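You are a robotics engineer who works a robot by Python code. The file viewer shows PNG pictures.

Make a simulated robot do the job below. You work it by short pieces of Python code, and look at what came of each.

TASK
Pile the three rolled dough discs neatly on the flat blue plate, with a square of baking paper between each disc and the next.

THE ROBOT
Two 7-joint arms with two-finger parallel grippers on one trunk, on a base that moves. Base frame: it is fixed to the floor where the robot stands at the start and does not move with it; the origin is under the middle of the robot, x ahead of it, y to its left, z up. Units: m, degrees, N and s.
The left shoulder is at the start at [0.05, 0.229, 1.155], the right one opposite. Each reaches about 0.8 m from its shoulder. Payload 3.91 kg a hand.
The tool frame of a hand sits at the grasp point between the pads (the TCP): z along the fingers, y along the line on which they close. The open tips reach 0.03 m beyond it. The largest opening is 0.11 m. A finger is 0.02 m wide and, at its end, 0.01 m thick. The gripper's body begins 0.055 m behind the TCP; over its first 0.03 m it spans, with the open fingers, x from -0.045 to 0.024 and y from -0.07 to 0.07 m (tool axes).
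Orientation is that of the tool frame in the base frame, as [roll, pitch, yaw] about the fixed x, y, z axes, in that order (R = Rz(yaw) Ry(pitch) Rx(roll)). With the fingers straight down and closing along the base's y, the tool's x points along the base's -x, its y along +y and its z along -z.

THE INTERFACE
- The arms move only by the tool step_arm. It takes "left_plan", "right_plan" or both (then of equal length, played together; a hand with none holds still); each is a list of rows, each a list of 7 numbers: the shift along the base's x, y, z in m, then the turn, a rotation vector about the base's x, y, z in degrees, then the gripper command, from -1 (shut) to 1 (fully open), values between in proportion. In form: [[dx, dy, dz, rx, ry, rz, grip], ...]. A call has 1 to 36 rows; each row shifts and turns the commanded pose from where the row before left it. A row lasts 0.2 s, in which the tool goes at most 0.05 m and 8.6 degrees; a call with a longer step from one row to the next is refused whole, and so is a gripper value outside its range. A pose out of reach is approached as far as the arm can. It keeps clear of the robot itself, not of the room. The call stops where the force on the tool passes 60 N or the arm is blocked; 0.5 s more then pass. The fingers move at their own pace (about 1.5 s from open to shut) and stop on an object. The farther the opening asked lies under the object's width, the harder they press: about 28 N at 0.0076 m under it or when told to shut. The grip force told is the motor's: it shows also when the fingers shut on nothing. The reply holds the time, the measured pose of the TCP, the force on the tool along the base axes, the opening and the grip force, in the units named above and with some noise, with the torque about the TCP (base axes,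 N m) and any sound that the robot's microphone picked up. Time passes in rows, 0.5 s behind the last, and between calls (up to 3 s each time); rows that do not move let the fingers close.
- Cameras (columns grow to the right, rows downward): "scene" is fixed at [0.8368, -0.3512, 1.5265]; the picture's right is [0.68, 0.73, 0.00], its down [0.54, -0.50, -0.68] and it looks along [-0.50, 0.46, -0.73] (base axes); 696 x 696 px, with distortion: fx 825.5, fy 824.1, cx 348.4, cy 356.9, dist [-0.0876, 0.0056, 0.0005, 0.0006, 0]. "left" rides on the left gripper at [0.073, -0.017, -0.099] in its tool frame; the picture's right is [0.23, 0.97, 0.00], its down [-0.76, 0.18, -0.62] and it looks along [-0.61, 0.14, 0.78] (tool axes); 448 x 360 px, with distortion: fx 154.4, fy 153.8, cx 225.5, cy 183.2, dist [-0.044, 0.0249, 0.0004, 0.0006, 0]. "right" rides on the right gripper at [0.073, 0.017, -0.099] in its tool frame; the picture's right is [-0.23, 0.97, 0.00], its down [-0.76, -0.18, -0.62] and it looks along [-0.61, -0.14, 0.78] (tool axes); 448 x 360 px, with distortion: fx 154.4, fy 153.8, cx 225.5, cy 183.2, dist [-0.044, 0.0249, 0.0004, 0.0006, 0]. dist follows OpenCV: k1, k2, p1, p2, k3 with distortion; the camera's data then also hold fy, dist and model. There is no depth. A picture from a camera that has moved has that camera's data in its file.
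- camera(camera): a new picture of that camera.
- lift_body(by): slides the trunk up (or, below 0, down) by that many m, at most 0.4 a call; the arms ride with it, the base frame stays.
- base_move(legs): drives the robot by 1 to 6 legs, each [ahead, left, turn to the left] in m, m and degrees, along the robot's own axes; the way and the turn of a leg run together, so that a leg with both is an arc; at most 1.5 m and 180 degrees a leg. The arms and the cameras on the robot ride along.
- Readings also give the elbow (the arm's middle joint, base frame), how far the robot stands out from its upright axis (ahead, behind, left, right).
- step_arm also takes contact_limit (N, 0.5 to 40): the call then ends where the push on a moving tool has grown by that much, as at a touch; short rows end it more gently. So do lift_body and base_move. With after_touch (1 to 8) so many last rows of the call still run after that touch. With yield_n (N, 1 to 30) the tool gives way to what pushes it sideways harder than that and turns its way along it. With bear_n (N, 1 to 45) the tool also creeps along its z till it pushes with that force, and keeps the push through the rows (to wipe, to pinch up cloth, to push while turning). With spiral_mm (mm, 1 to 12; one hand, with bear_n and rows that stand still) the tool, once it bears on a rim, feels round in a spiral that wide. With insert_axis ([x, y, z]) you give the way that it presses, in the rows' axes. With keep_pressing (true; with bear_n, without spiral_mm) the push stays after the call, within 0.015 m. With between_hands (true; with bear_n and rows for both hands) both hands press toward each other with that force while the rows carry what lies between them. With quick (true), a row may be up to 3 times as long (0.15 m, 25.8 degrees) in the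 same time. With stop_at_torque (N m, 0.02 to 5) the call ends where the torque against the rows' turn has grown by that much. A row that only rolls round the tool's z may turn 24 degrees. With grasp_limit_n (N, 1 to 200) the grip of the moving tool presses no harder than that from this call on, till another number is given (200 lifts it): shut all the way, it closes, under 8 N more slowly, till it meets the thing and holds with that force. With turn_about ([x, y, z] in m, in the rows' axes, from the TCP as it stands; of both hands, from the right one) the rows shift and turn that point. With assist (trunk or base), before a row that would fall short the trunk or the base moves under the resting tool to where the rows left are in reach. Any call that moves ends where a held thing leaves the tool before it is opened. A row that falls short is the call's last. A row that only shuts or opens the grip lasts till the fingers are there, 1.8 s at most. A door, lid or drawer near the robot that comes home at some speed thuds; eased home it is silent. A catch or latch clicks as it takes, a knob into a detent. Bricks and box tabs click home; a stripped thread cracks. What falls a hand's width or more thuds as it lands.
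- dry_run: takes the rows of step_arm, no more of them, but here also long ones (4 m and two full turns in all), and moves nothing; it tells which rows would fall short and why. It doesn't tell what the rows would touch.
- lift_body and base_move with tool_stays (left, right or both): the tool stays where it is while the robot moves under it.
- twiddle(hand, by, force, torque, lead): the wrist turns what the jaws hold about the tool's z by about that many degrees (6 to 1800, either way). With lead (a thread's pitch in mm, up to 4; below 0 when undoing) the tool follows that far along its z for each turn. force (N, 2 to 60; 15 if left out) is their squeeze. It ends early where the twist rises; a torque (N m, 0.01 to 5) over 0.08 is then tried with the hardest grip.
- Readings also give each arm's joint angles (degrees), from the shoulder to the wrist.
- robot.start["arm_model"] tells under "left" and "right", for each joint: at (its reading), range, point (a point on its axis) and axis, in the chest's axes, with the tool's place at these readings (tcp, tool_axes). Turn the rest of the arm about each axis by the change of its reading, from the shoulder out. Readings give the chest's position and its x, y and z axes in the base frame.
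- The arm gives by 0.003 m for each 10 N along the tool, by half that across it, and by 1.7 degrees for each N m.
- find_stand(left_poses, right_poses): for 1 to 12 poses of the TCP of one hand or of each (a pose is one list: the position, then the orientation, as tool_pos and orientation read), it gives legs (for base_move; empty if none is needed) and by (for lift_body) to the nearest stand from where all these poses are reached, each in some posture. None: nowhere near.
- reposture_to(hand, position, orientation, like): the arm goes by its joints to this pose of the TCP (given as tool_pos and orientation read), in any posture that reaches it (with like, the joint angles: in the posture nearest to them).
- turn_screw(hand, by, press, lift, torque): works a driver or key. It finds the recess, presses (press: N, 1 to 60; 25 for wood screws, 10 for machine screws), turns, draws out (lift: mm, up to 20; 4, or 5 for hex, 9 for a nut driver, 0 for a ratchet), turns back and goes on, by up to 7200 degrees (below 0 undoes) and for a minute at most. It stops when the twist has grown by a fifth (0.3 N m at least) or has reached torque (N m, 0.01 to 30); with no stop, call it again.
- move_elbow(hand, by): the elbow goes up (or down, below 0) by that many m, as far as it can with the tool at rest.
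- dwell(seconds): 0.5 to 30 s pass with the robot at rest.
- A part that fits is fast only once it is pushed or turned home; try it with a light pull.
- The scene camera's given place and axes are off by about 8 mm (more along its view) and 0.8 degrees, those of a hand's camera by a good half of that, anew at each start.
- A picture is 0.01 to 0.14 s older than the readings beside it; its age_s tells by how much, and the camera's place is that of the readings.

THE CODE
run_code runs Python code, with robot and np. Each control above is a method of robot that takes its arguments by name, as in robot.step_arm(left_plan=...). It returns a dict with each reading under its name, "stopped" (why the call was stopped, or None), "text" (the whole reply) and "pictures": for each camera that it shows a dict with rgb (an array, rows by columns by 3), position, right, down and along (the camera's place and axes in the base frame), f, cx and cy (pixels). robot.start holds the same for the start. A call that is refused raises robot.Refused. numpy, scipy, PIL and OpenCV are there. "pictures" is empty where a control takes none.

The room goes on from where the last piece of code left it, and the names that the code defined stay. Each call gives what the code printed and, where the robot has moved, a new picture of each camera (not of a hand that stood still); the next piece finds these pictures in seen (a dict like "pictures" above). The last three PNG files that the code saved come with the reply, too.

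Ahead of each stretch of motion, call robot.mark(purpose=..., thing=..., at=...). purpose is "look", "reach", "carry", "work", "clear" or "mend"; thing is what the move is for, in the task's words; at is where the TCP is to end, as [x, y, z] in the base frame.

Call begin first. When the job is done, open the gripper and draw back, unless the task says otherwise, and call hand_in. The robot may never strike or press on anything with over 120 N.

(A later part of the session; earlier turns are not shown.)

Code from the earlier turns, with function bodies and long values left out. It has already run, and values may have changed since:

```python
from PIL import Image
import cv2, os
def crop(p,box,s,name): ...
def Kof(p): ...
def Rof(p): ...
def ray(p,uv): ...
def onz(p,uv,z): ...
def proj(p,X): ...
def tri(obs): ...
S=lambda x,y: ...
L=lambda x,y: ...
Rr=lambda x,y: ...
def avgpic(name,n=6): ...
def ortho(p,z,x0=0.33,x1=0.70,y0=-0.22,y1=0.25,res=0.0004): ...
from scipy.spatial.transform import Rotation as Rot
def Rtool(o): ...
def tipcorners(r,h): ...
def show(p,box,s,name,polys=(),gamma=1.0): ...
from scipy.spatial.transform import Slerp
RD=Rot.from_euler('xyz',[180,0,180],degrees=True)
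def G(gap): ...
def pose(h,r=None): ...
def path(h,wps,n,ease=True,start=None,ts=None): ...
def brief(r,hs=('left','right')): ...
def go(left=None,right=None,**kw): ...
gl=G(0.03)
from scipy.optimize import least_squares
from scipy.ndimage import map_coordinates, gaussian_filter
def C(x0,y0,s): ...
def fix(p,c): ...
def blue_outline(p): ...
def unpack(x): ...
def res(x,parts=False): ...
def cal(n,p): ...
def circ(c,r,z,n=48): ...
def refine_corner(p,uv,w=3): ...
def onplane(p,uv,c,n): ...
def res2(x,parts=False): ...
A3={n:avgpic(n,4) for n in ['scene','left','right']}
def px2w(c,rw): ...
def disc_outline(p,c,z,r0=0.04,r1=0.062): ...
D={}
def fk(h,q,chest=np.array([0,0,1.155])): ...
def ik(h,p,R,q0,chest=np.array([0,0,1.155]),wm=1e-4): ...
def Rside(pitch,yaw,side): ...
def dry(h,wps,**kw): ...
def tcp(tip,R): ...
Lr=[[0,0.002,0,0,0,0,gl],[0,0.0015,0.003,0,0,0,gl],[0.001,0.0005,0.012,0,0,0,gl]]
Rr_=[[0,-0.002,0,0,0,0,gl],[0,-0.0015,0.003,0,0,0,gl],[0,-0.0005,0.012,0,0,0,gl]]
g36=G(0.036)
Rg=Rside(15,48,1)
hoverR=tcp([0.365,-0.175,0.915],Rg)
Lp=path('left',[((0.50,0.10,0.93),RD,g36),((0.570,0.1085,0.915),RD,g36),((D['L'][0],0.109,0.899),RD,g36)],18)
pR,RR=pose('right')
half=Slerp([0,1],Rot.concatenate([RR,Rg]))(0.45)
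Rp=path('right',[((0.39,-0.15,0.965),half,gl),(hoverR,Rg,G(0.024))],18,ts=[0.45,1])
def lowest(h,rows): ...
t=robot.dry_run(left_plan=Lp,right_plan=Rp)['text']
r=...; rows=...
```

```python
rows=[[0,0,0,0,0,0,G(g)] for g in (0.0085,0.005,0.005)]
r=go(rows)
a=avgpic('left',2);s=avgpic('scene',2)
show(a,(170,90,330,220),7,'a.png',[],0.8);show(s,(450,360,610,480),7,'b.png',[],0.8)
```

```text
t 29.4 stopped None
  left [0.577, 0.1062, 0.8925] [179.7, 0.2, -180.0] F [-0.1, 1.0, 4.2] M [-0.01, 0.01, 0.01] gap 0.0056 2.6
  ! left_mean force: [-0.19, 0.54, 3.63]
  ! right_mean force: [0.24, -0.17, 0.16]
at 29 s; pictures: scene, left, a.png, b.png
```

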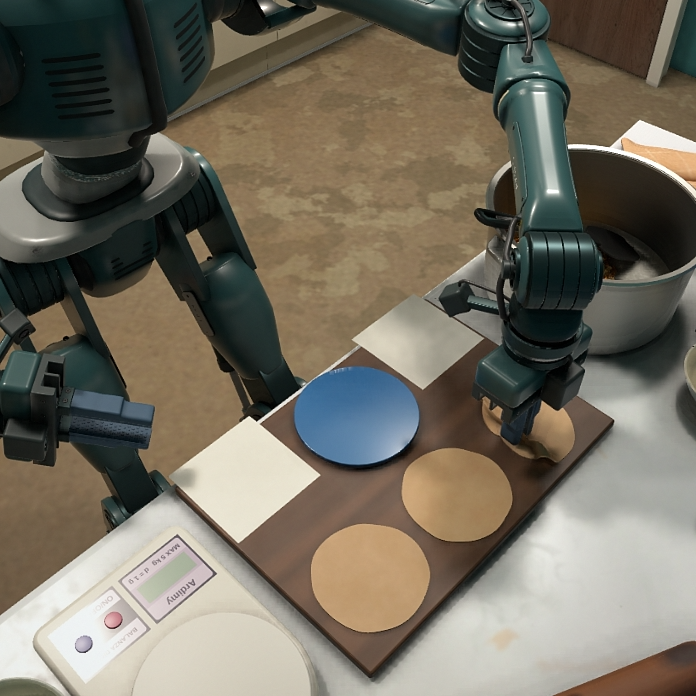

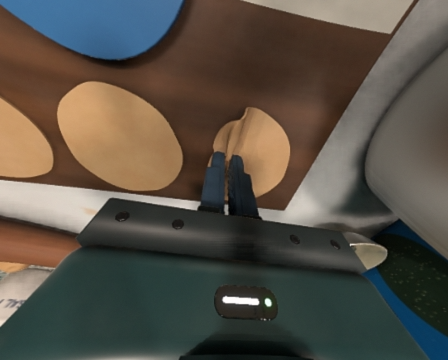

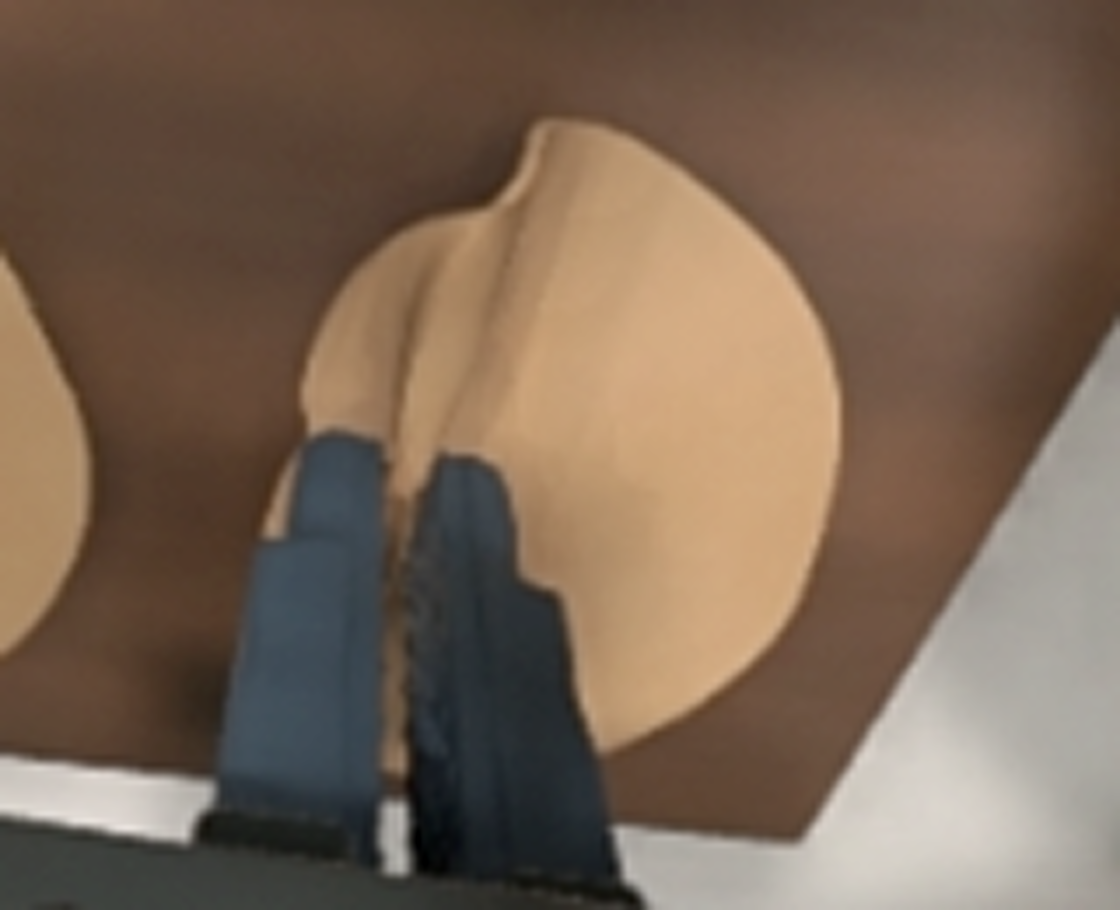

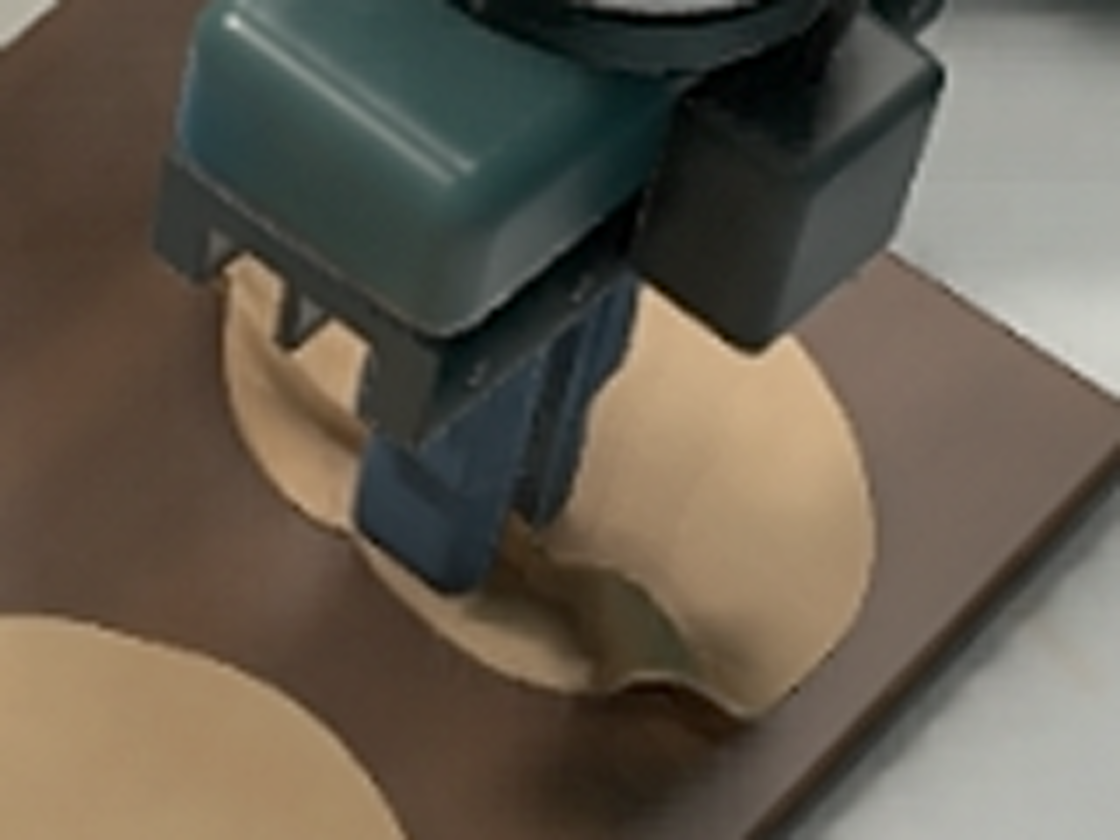

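```python
robot.mark(purpose='carry',thing='first dough disc',at=[0.455,-0.025,0.903])
p0=pose('left')[0]
Lp=path('left',[(p0+[0,0,0.02],None,None),(p0+[-0.008,0.0,0.07],None,None)],10)
r=go(Lp)
a=avgpic('left',2);s=avgpic('scene',2);b=avgpic('right',2)
show(a,(170,110,330,240),7,'a.png',[],0.8);show(s,(450,330,610,480),7,'b.png',[],0.8);show(b,(200,0,320,110),8,'c.png',[],0.8)
```

```text
t 31.9 stopped None
  left [0.5707, 0.1075, 0.9628] [179.8, 0.1, -180.0] F [-0.7, -0.1, -1.0] M [-0.07, -0.02, 0.0] gap 0.0057 2.7
at 32 s; pictures: scene, left, a.png, b.png, c.png
```

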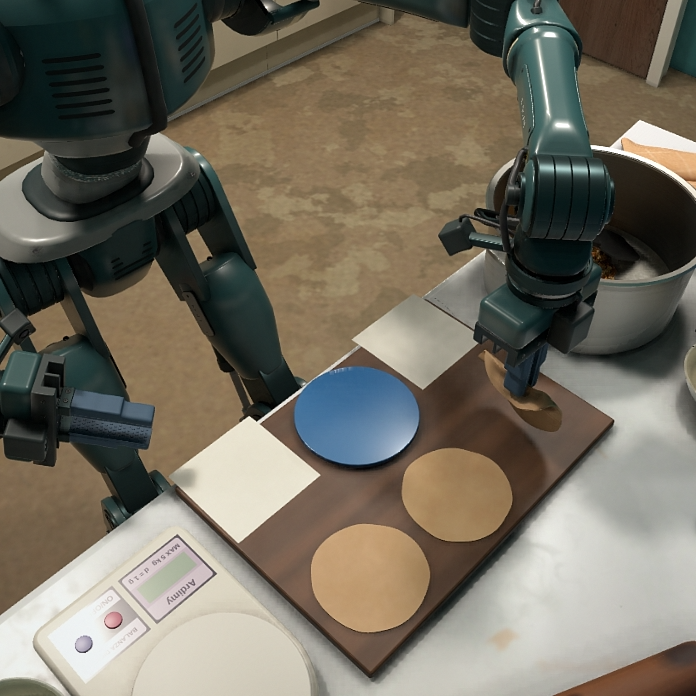

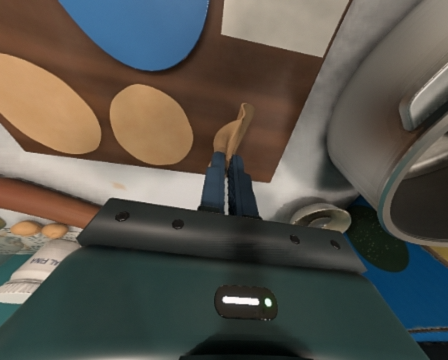

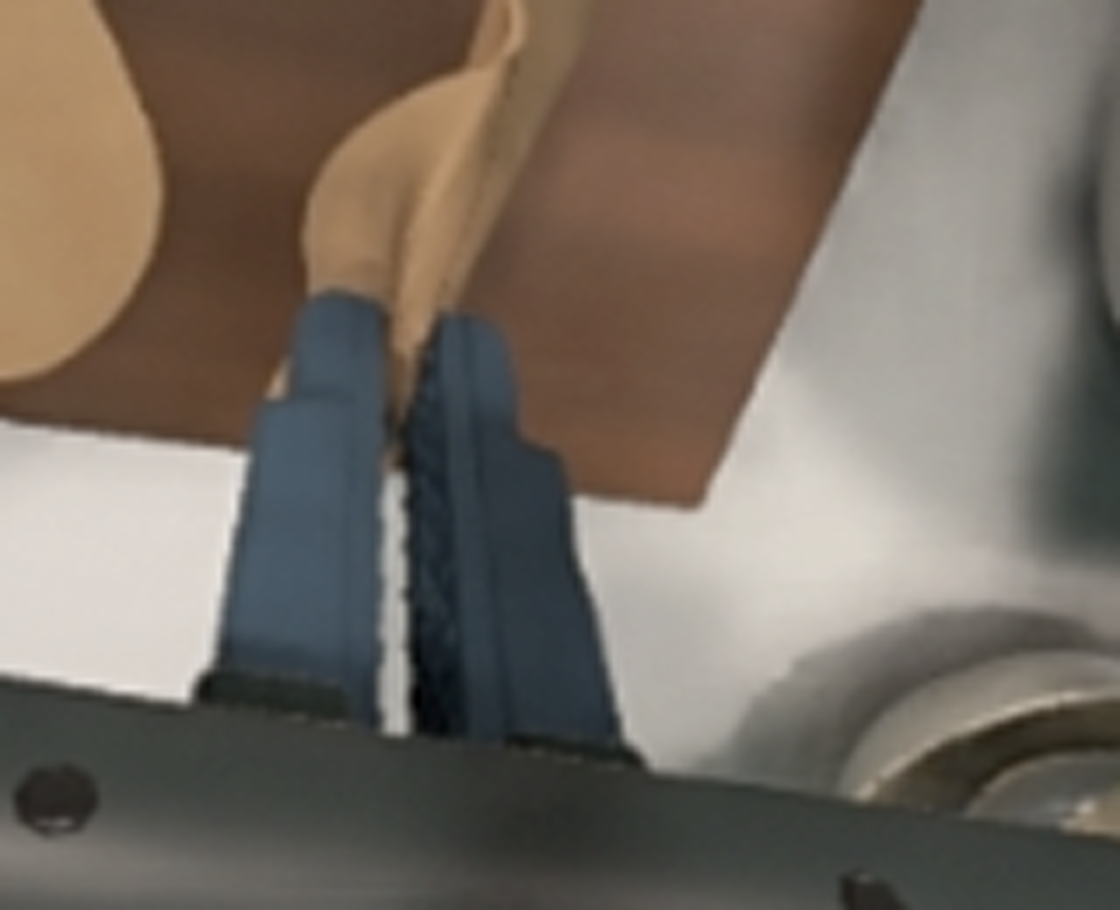

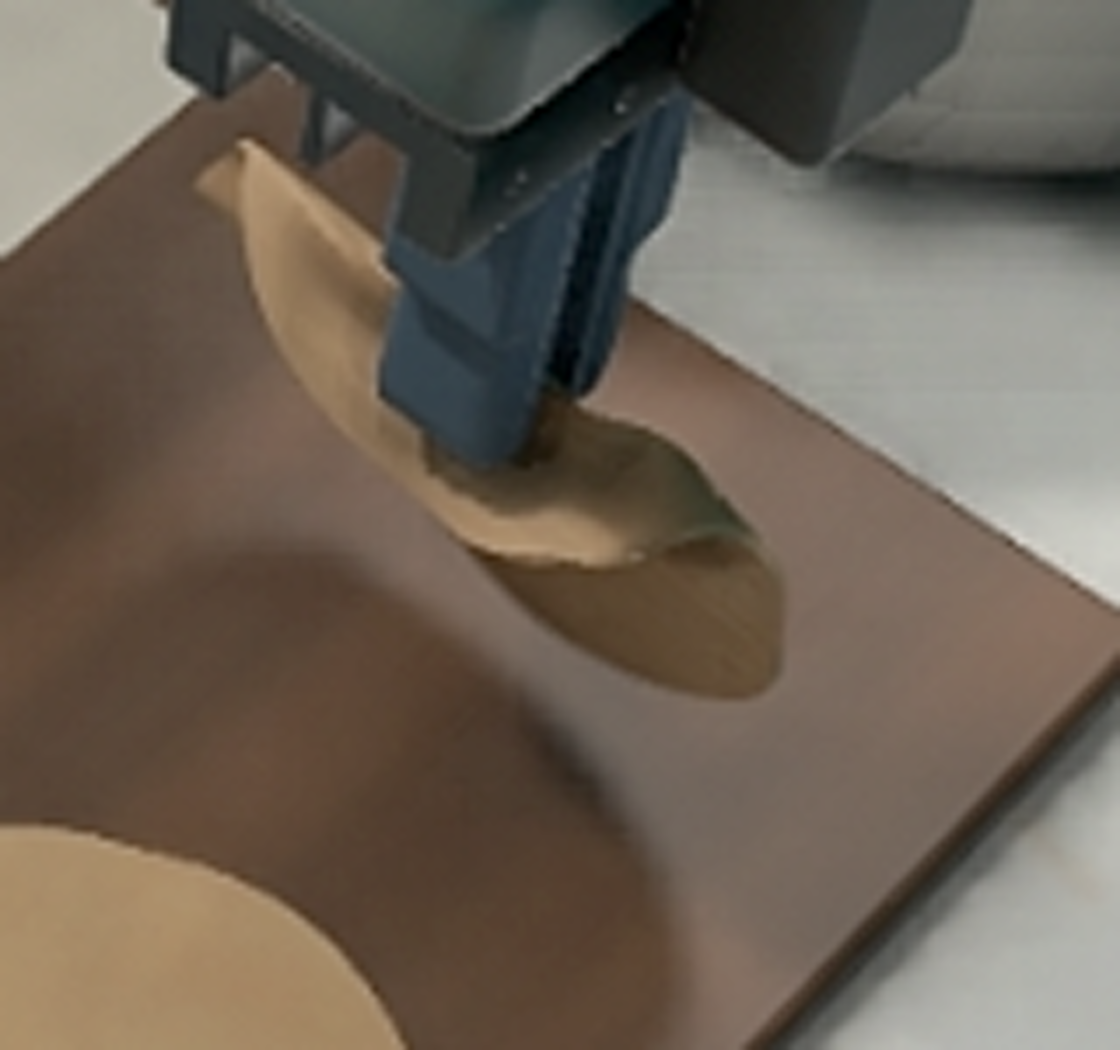

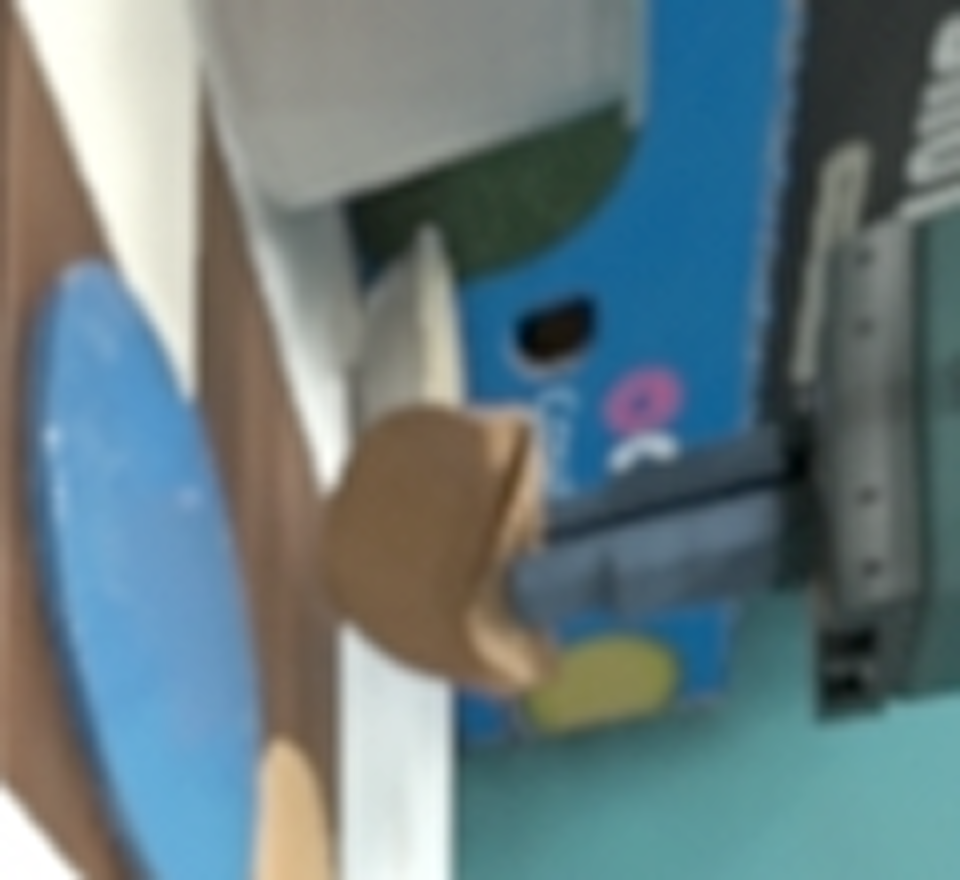

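```python
A4={n:avgpic(n,3) for n in ['scene','left','right']}
def ony(p,uv,y):
    d=ray(p,uv);o=p['position'];return o+d*((y-o[1])/d[:,1])[:,None]
c_=C(200,0,8)
print(ony(cal('right',A4['right']),[c_(325,545),c_(505,580)],0.108), pose('left')[0])
def blue_outline2(p,c0,z):
    im=p['rgb'].astype(float);out=[]
    for a in np.linspace(0,2*np.pi,72,endpoint=False):
        rr=np.linspace(0.056,0.074,91)
        uv=proj(p,np.c_[c0[0]+rr*np.cos(a),c0[1]+rr*np.sin(a),np.full(91,z)])
        if uv.min()<1 or uv[:,0].max()>im.shape[1]-2 or uv[:,1].max()>im.shape[0]-2: continue
        v=map_coordinates(im[...,2]-im[...,0],[uv[:,1],uv[:,0]],order=1)
        if v.max()<15 or v[-1]>0: continue
        k=np.argmin(gaussian_filter(np.gradient(v),2));out.append(uv[k])
    return np.array(out)
def fitplate(ps,c0=(0.455,0.003),z=0.869):
    os_=[(p,blue_outline2(p,c0,z)) for p in ps]
    def f(x):
        return np.concatenate([(np.minimum(*[np.linalg.norm(onz(p,o,zz)[:,:2]-x[:2],axis=1) for zz in (x[2],x[2]-0.002)])-0.064)/0.0005 for p,o in os_ if len(o)])
    s=least_squares(f,[*c0,z],loss='cauchy',x_scale=0.001);return s.x,np.median(np.abs(s.fun))
print(fitplate([cal('scene',A4['scene']),cal('left',A4['left'])]),fitplate([cal('scene',A4['scene']),cal('left',A3['left']),cal('right',A3['right'])]))
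O=ortho(cal('scene',A4['scene']),0.869);Image.fromarray(O).save('a.png')
```

```text
[[0.5464 0.108  0.8797]
 [0.5756 0.108  0.9303]] [0.5707 0.1075 0.9628]
(array([0.4541, 0.0041, 0.8687]), np.float64(0.6307998991523511)) (array([0.4546, 0.0038, 0.8693]), np.float64(0.7570814410058357))
at 33 s; pictures: a.png
```

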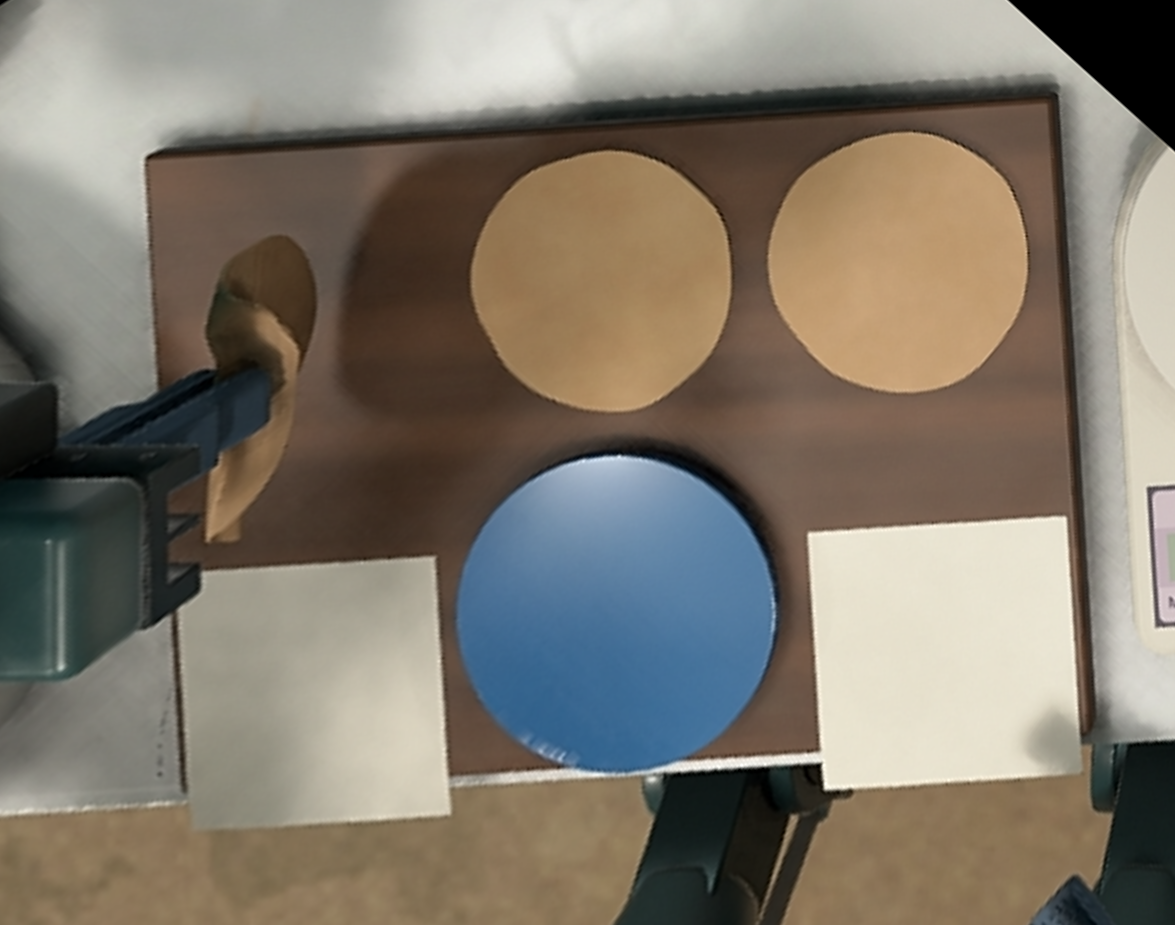

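```python
PL=np.array([0.4544,0.004])
def arc(y0,y1,z0,z1,n=6,e=1.6):
    out=[]
    for a in np.linspace(0,np.pi/2,n+1)[1:]:
        out.append((y0+(y1-y0)*abs(np.sin(a))**(2/e),z1+(z0-z1)*abs(np.cos(a))**(2/e)))
    return out
xw=PL[0]-0.001
w=[((0.51,0.09,0.968),RD,None),((xw+0.003,0.066,0.963),RD,None),((xw,0.058,0.956),RD,None)]+[((xw,y,z),RD,None) for y,z in arc(0.058,-0.0065,0.956,0.904)]
ts=[0.17,0.36,0.46]+list(np.linspace(0.46,1,7)[1:])
Lp=path('left',w,26,ts=ts)
r=go(Lp)
a=avgpic('left',2);s=avgpic('scene',2);b=avgpic('right',2)
show(a,(150,80,330,230),7,'a.png',[],0.8);show(s,(280,340,440,480),7,'b.png',[],0.8);show(b,(180,10,300,130),8,'c.png',[],0.8)
```

```text
t 38.7 stopped None
  left [0.4515, -0.0066, 0.9035] [-179.9, -0.1, -179.9] F [0.1, -0.2, 0.4] M [-0.01, 0.01, 0.0] gap 0.0057 2.4
at 39 s; pictures: scene, left, a.png, b.png, c.png
```

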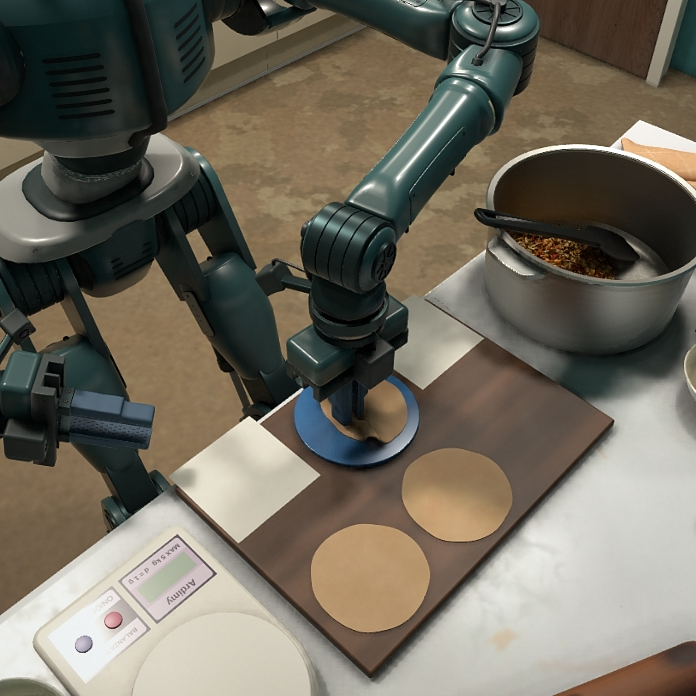

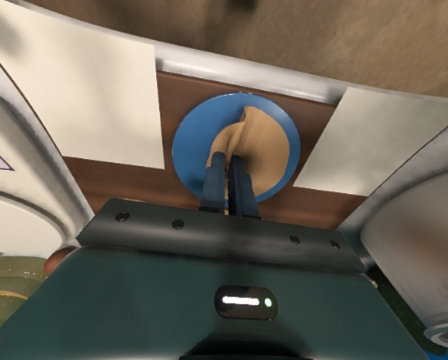

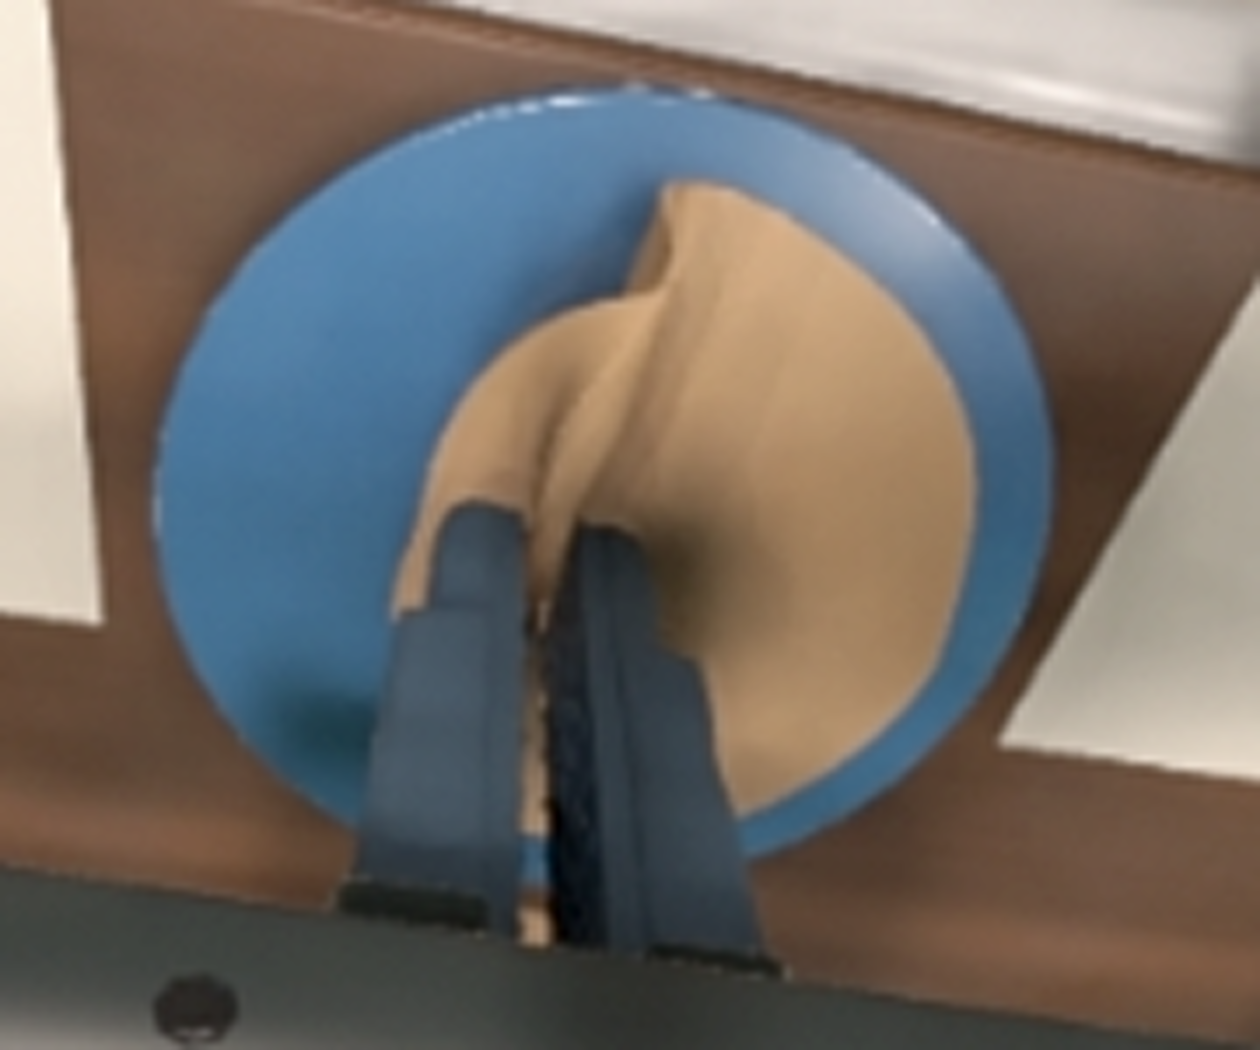

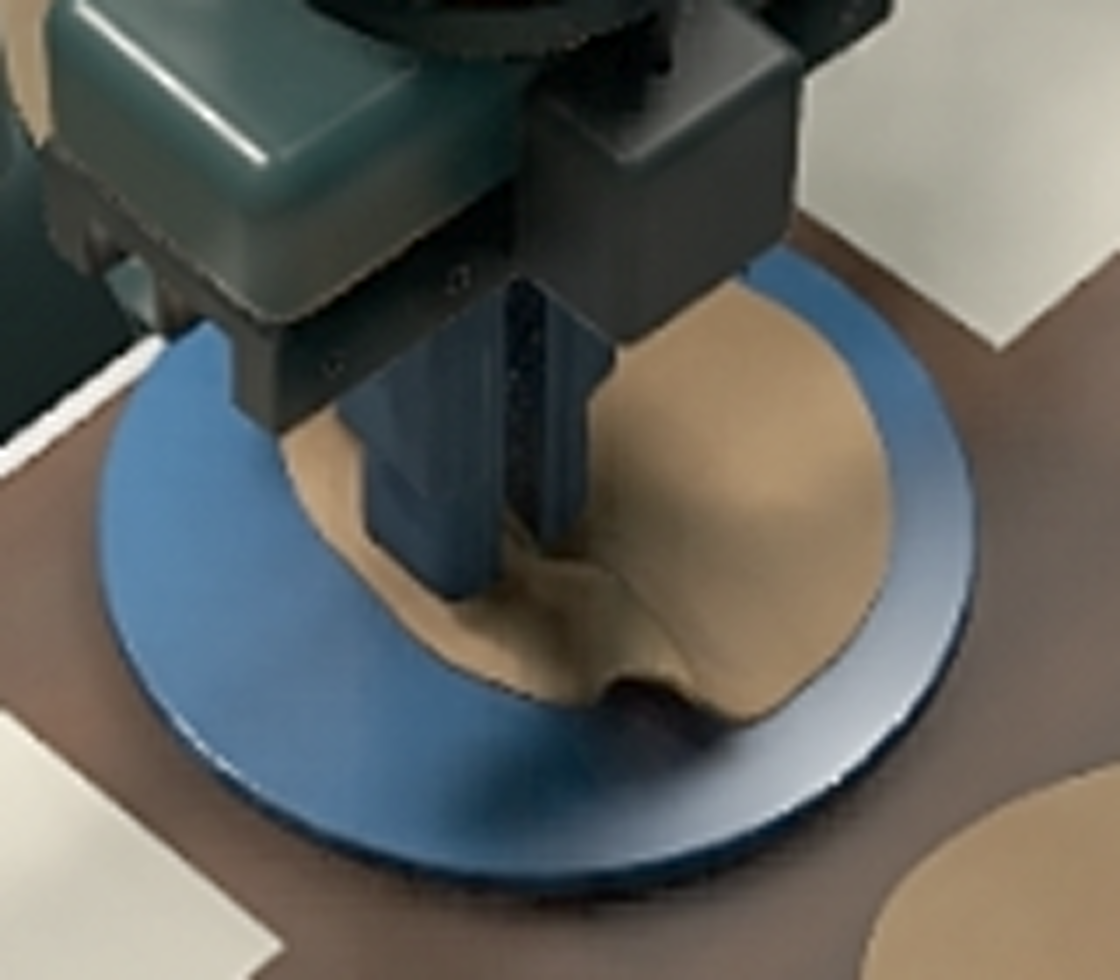

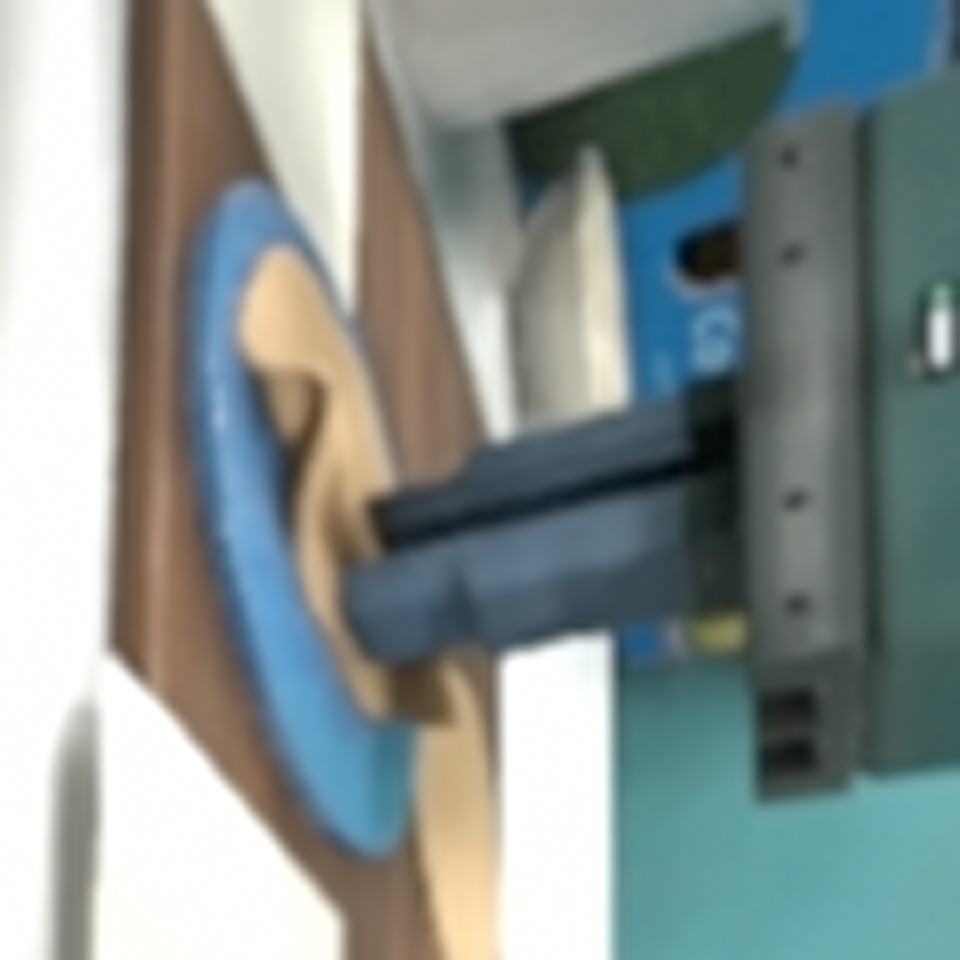

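```python
def dough_outline(p,c,z,angs,r0=0.04,r1=0.061):
    im=p['rgb'].astype(float);f=im[...,0]-im[...,2];rr=np.linspace(r0,r1,106);out=[]
    for a in np.radians(angs):
        X=np.c_[c[0]+rr*np.cos(a),c[1]+rr*np.sin(a),np.full(len(rr),z)]
        uv=proj(p,X);v=map_coordinates(f,[uv[:,1],uv[:,0]],order=1)
        out.append(rr[np.argmin(gaussian_filter(np.gradient(v),3))])
    return np.array(out)
angs=np.arange(20,170,15)
print(dough_outline(cal('left',a),PL,0.871,angs),dough_outline(cal('scene',s),PL,0.871,angs))
g5=G(0.005)
robot.mark(purpose='carry',thing='first dough disc',at=[0.453,-0.022,0.9005])
r=go([[0.0003,0,-0.0006,0,0,0,g5]]*4+[[0,0,-0.0006,0,0,0,g5]]*7,contact_limit=1.5)
```

```text
[0.058  0.047  0.0514 0.0518 0.053  0.0524 0.052  0.0532 0.0538 0.0542] [0.0508 0.0514 0.0512 0.0518 0.053  0.0526 0.0412 0.0498 0.05   0.0582]
t 40.5 stopped stopped in row 6 (left hand): the force on the tool changed by as much as was asked; the commanded pose now lies on the row's line, as far along as the tool got
  left [0.4552, -0.0079, 0.9022] [-179.9, -0.1, -179.9] F [-0.3, 0.4, 1.5] M [0.01, -0.02, 0.01] gap 0.0057 3.0
at 40 s; pictures: scene
```

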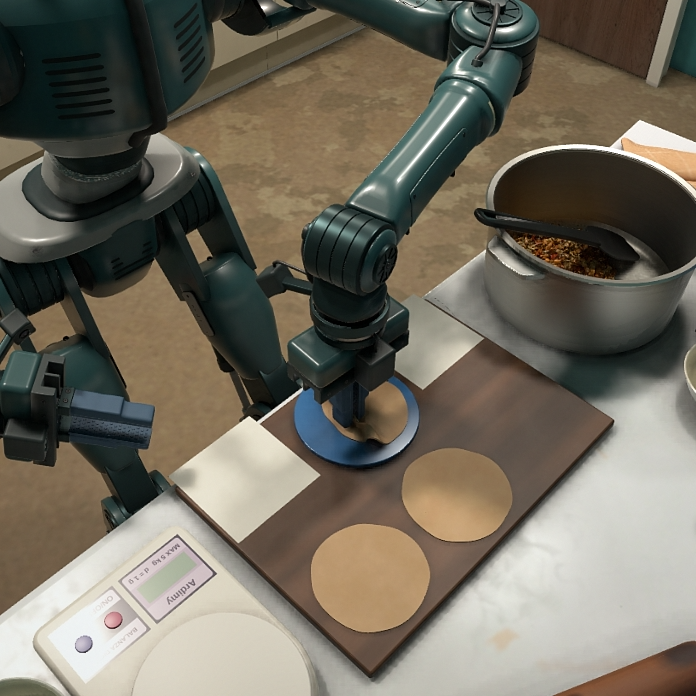

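```python
rows=[[0,-0.00225,0,0,0,0,G(g)] for g in np.linspace(0.005,0.032,7)[1:]]
r=go(rows)
a=avgpic('left',2);s=avgpic('scene',2);b=avgpic('right',2)
show(a,(150,80,330,230),7,'a.png',[],0.8);show(s,(280,340,440,480),7,'b.png',[],0.8);show(b,(180,10,300,130),8,'c.png',[],0.8)
```

```text
t 42.0 stopped None
  left [0.455, -0.0202, 0.9022] [-180.0, -0.2, -179.9] F [0.1, 0.1, 0.5] M [0.04, 0.01, 0.0] gap 0.032 0.0
at 42 s; pictures: scene, left, a.png, b.png, c.png
```

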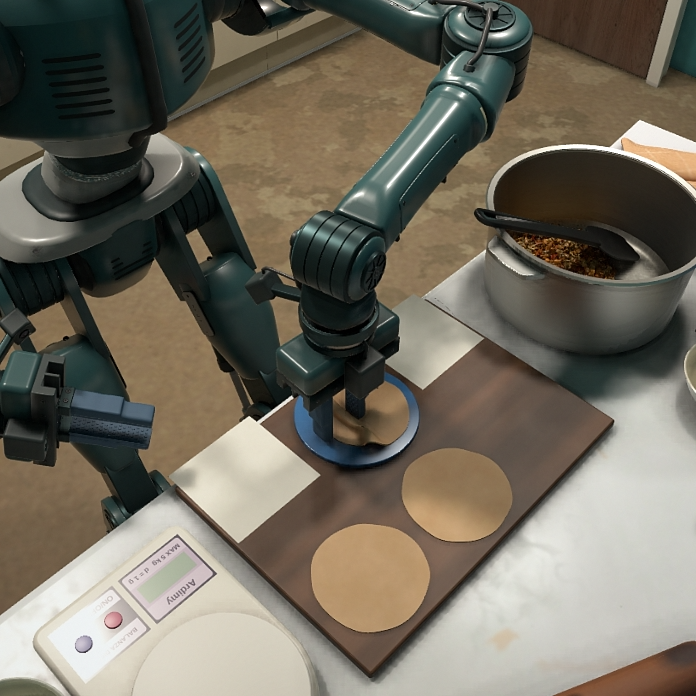

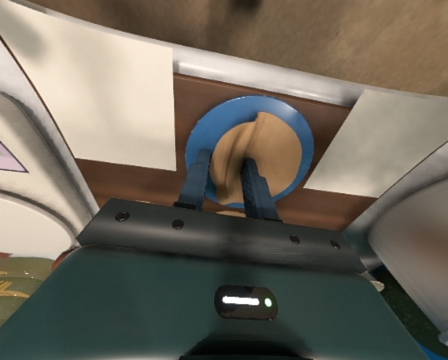

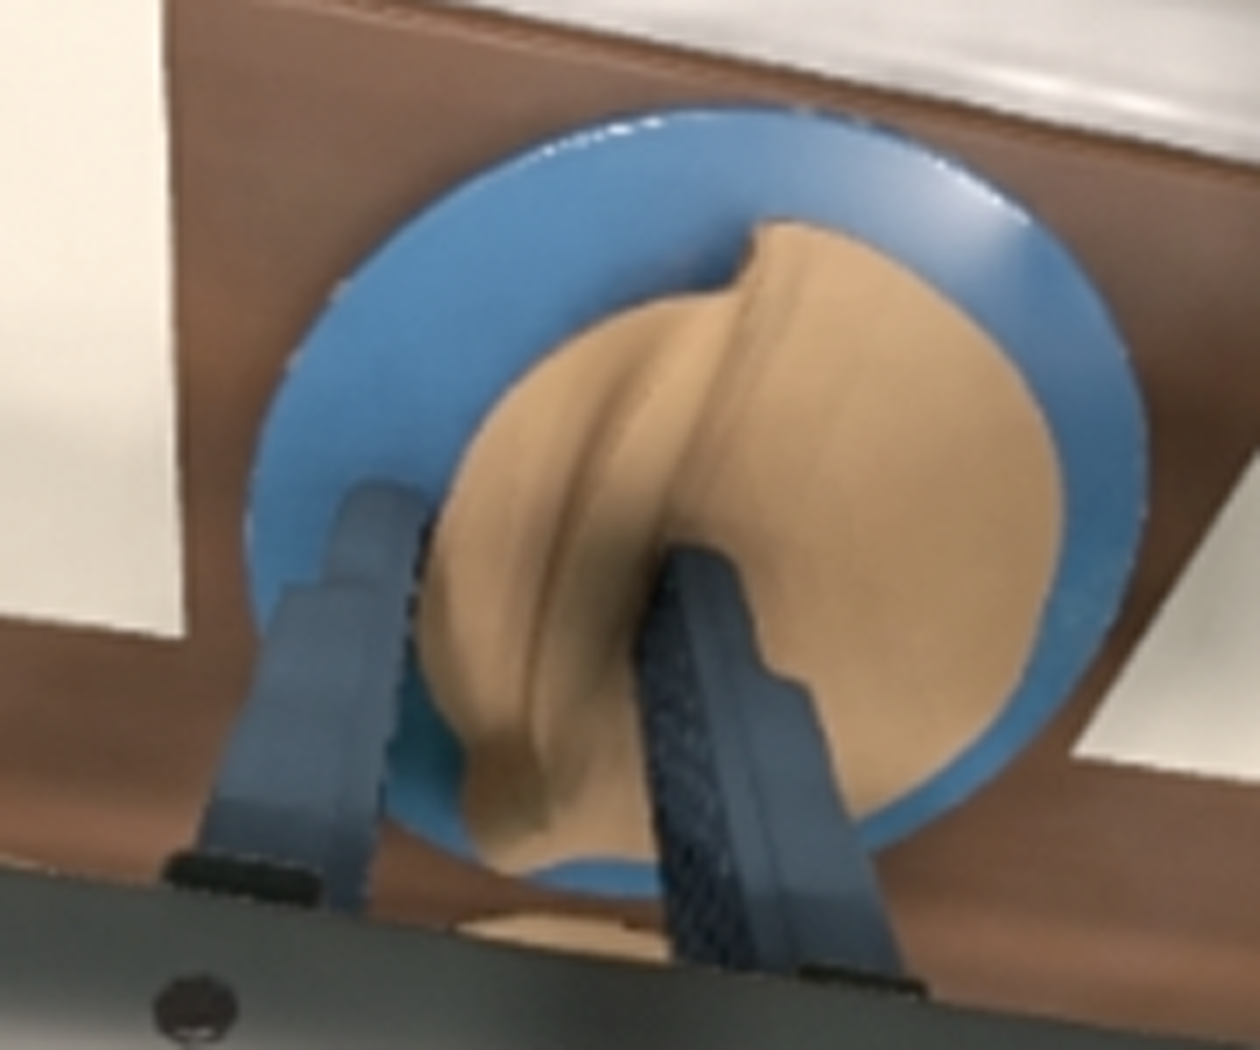

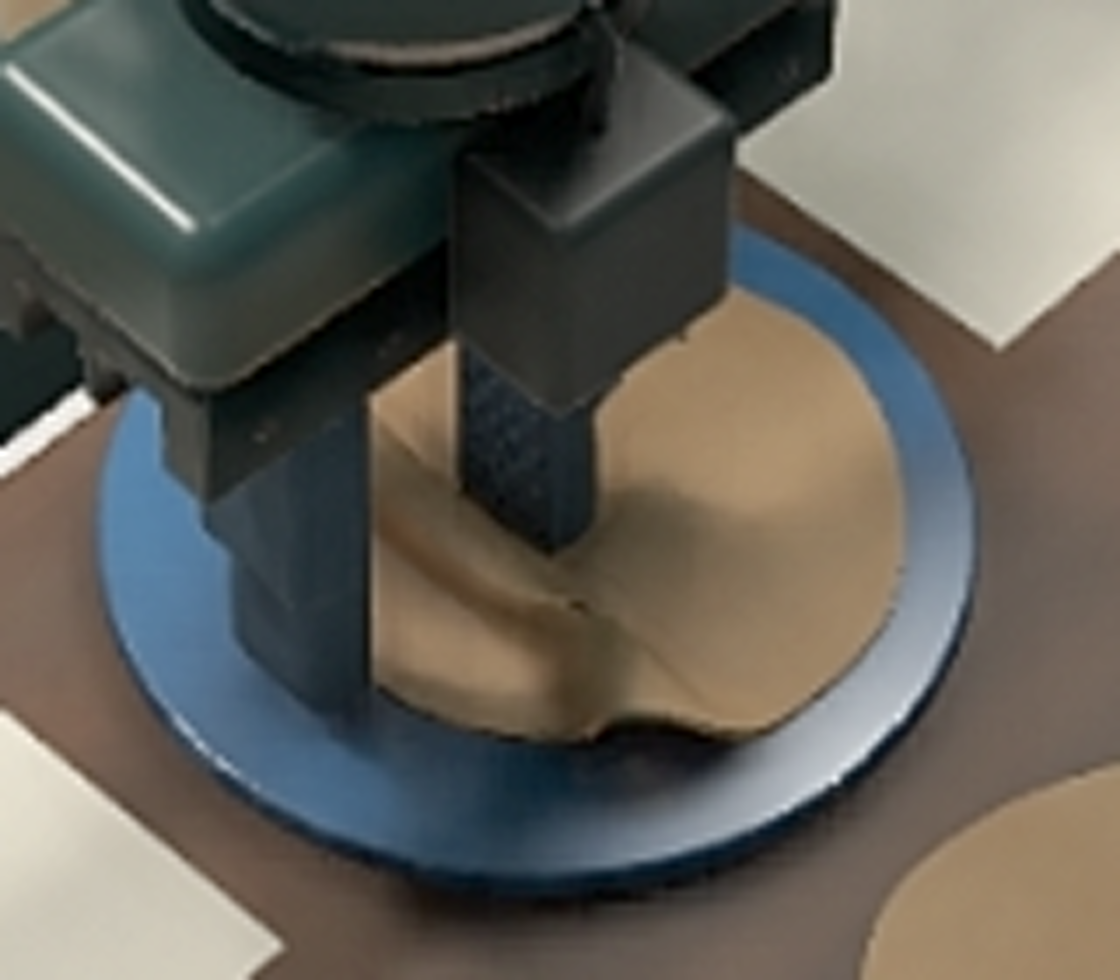

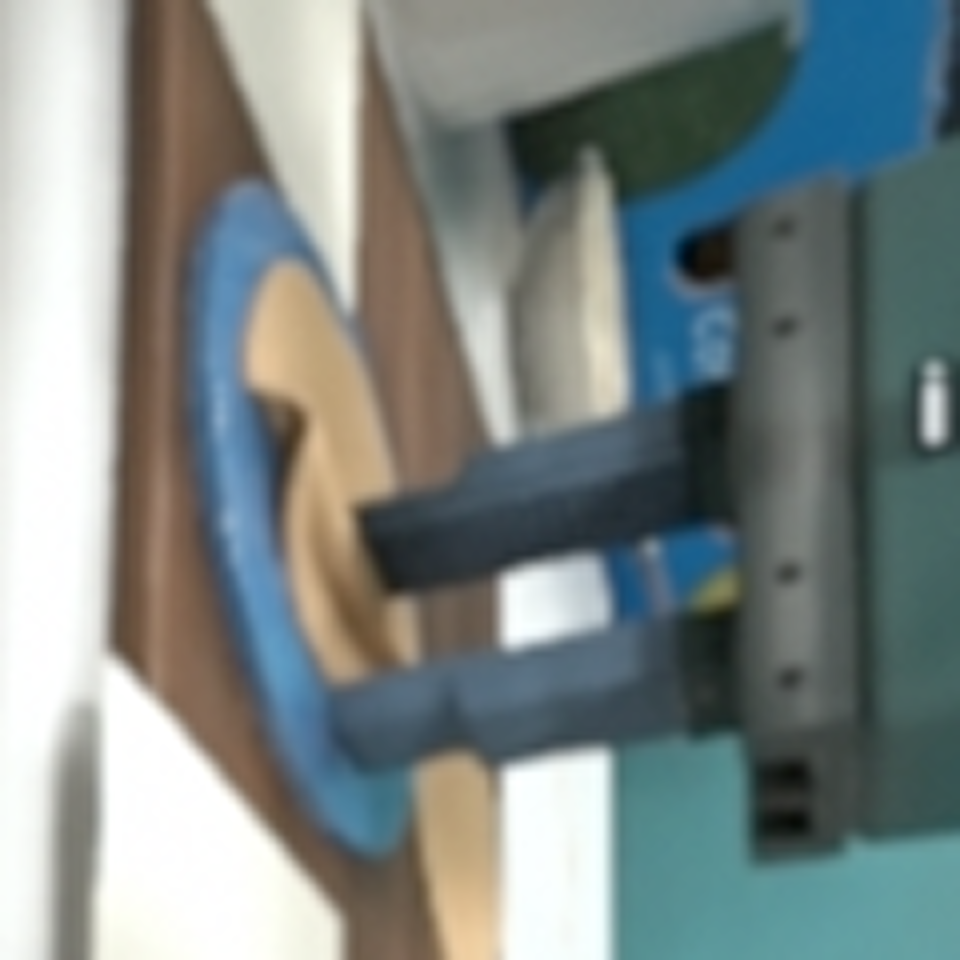

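```python
def zoomortho(p,z,c=PL,hw=0.08,res=0.0002,grid=True):
    O=ortho(p,z,c[0]-hw,c[0]+hw,c[1]-hw,c[1]+hw,res).copy()
    n=O.shape[0]
    if grid:
        for k in range(-8,9):
            q=int(round((hw-k*0.01)/res))
            for t in range(0,n,int(0.01/res)):
                cv2.circle(O,(q,t),1,(255,255,0) if k else (255,0,0),-1)
        cv2.circle(O,(int(hw/res),int(hw/res)),int(0.0525/res),(0,255,0),1)
    return O
a=avgpic('left',3);s=avgpic('scene',3)
Image.fromarray(np.hstack([zoomortho(cal('left',a),0.871),zoomortho(cal('scene',s),0.871)])).save('a.png')
```

```text
at 42 s; pictures: a.png
```

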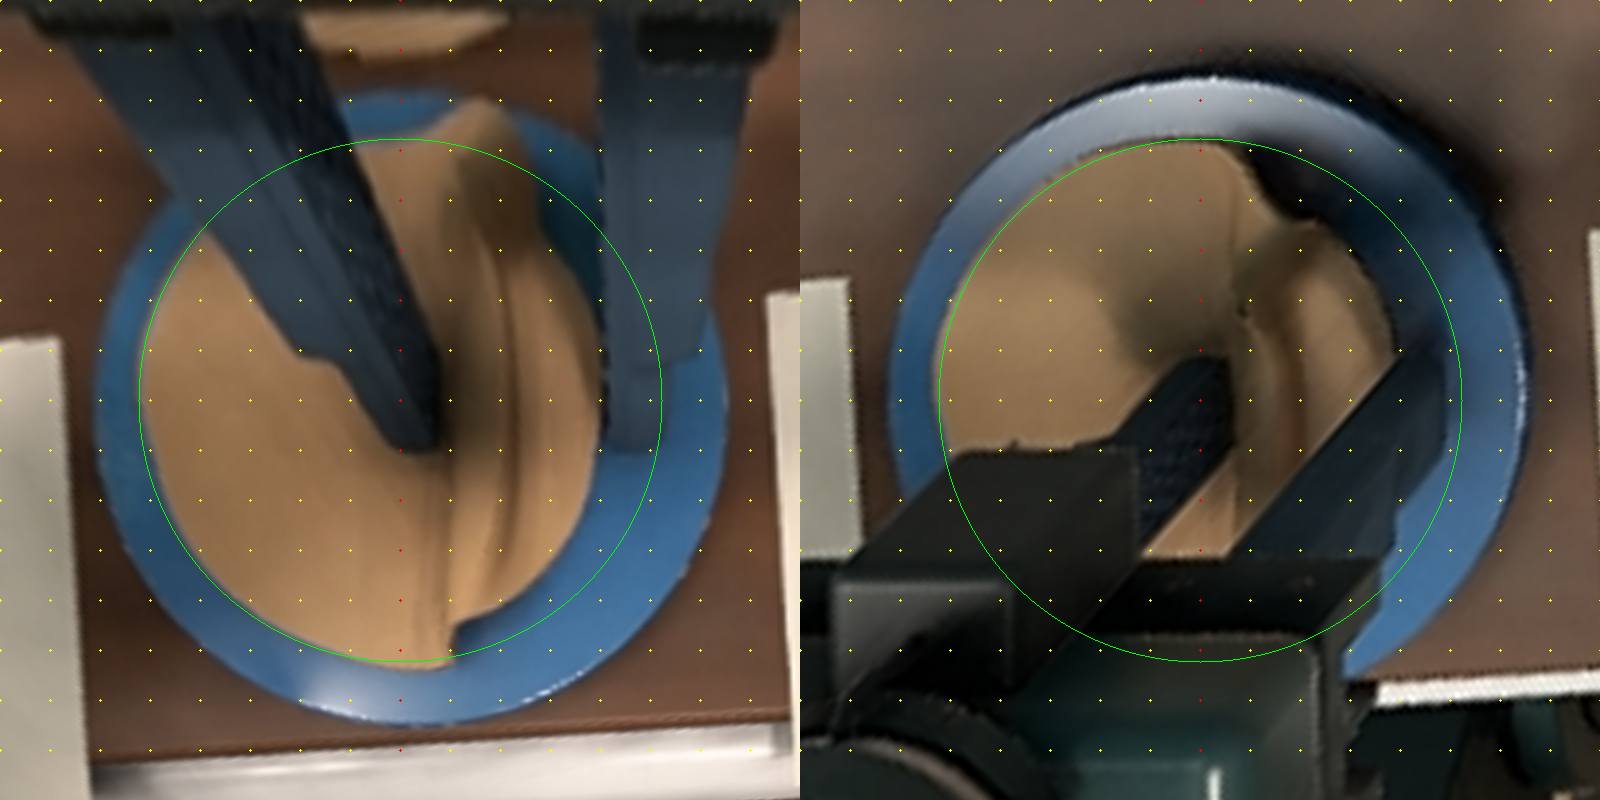

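```python
robot.mark(purpose='mend',thing='first dough disc',at=[0.4545,-0.0195,0.9005])
g22=G(0.022)
rows=[[0,0.001,0.003,0,0,0,G(0.032)],[0,0.003,0.0005,0,0,0,G(0.027)],[0,0.003,0,0,0,0,g22],[0,0,-0.002,0,0,0,g22]]
r=go(rows)
r=go([[0,0,-0.0006,0,0,0,g22]]*10,contact_limit=1.5)
rows=[[0,0,0,0,0,0,g22]]*3+[[0,-0.0017,0,0,0,0,G(g)] for g in np.linspace(0.022,0.0355,5)[1:]]+[[0,0,0,0,0,0,G(0.0355)]]
r=go(rows,bear_n=3)
def look(z=0.871,h='left'):
    global a,s,b
    a=avgpic(h,3);s=avgpic('scene',3);b=avgpic('right' if h=='left' else 'left',2)
    Image.fromarray(np.hstack([zoomortho(cal(h,a),z),zoomortho(cal('scene',s),z)])).save('a.png')
    show(s,(280,340,440,480),7,'b.png',[],0.8)
look();show(b,(180,10,300,130),8,'c.png',[],0.8)
```

```text
t 43.2 stopped None
  left [0.4537, -0.0124, 0.9032] [-180.0, -0.2, -179.9] F [0.6, 1.2, 0.2] M [0.0, 0.03, 0.02] gap 0.0222 0.1
t 44.8 stopped stopped in row 6 (left hand): the force on the tool changed by as much as was asked; the commanded pose now lies on the row's line, as far along as the tool got
  left [0.4539, -0.013, 0.9022] [-180.0, -0.2, -179.9] F [-0.6, 0.3, 0.2] M [0.03, -0.01, 0.01] gap 0.0222 0.0
t 46.6 stopped None
  left [0.4539, -0.0193, 0.9016] [-180.0, 0.0, -180.0] F [-0.4, 1.6, 3.0] M [0.01, 0.0, -0.02] gap 0.0356 0.0
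at 47 s; pictures: scene, left, a.png, b.png, c.png
```

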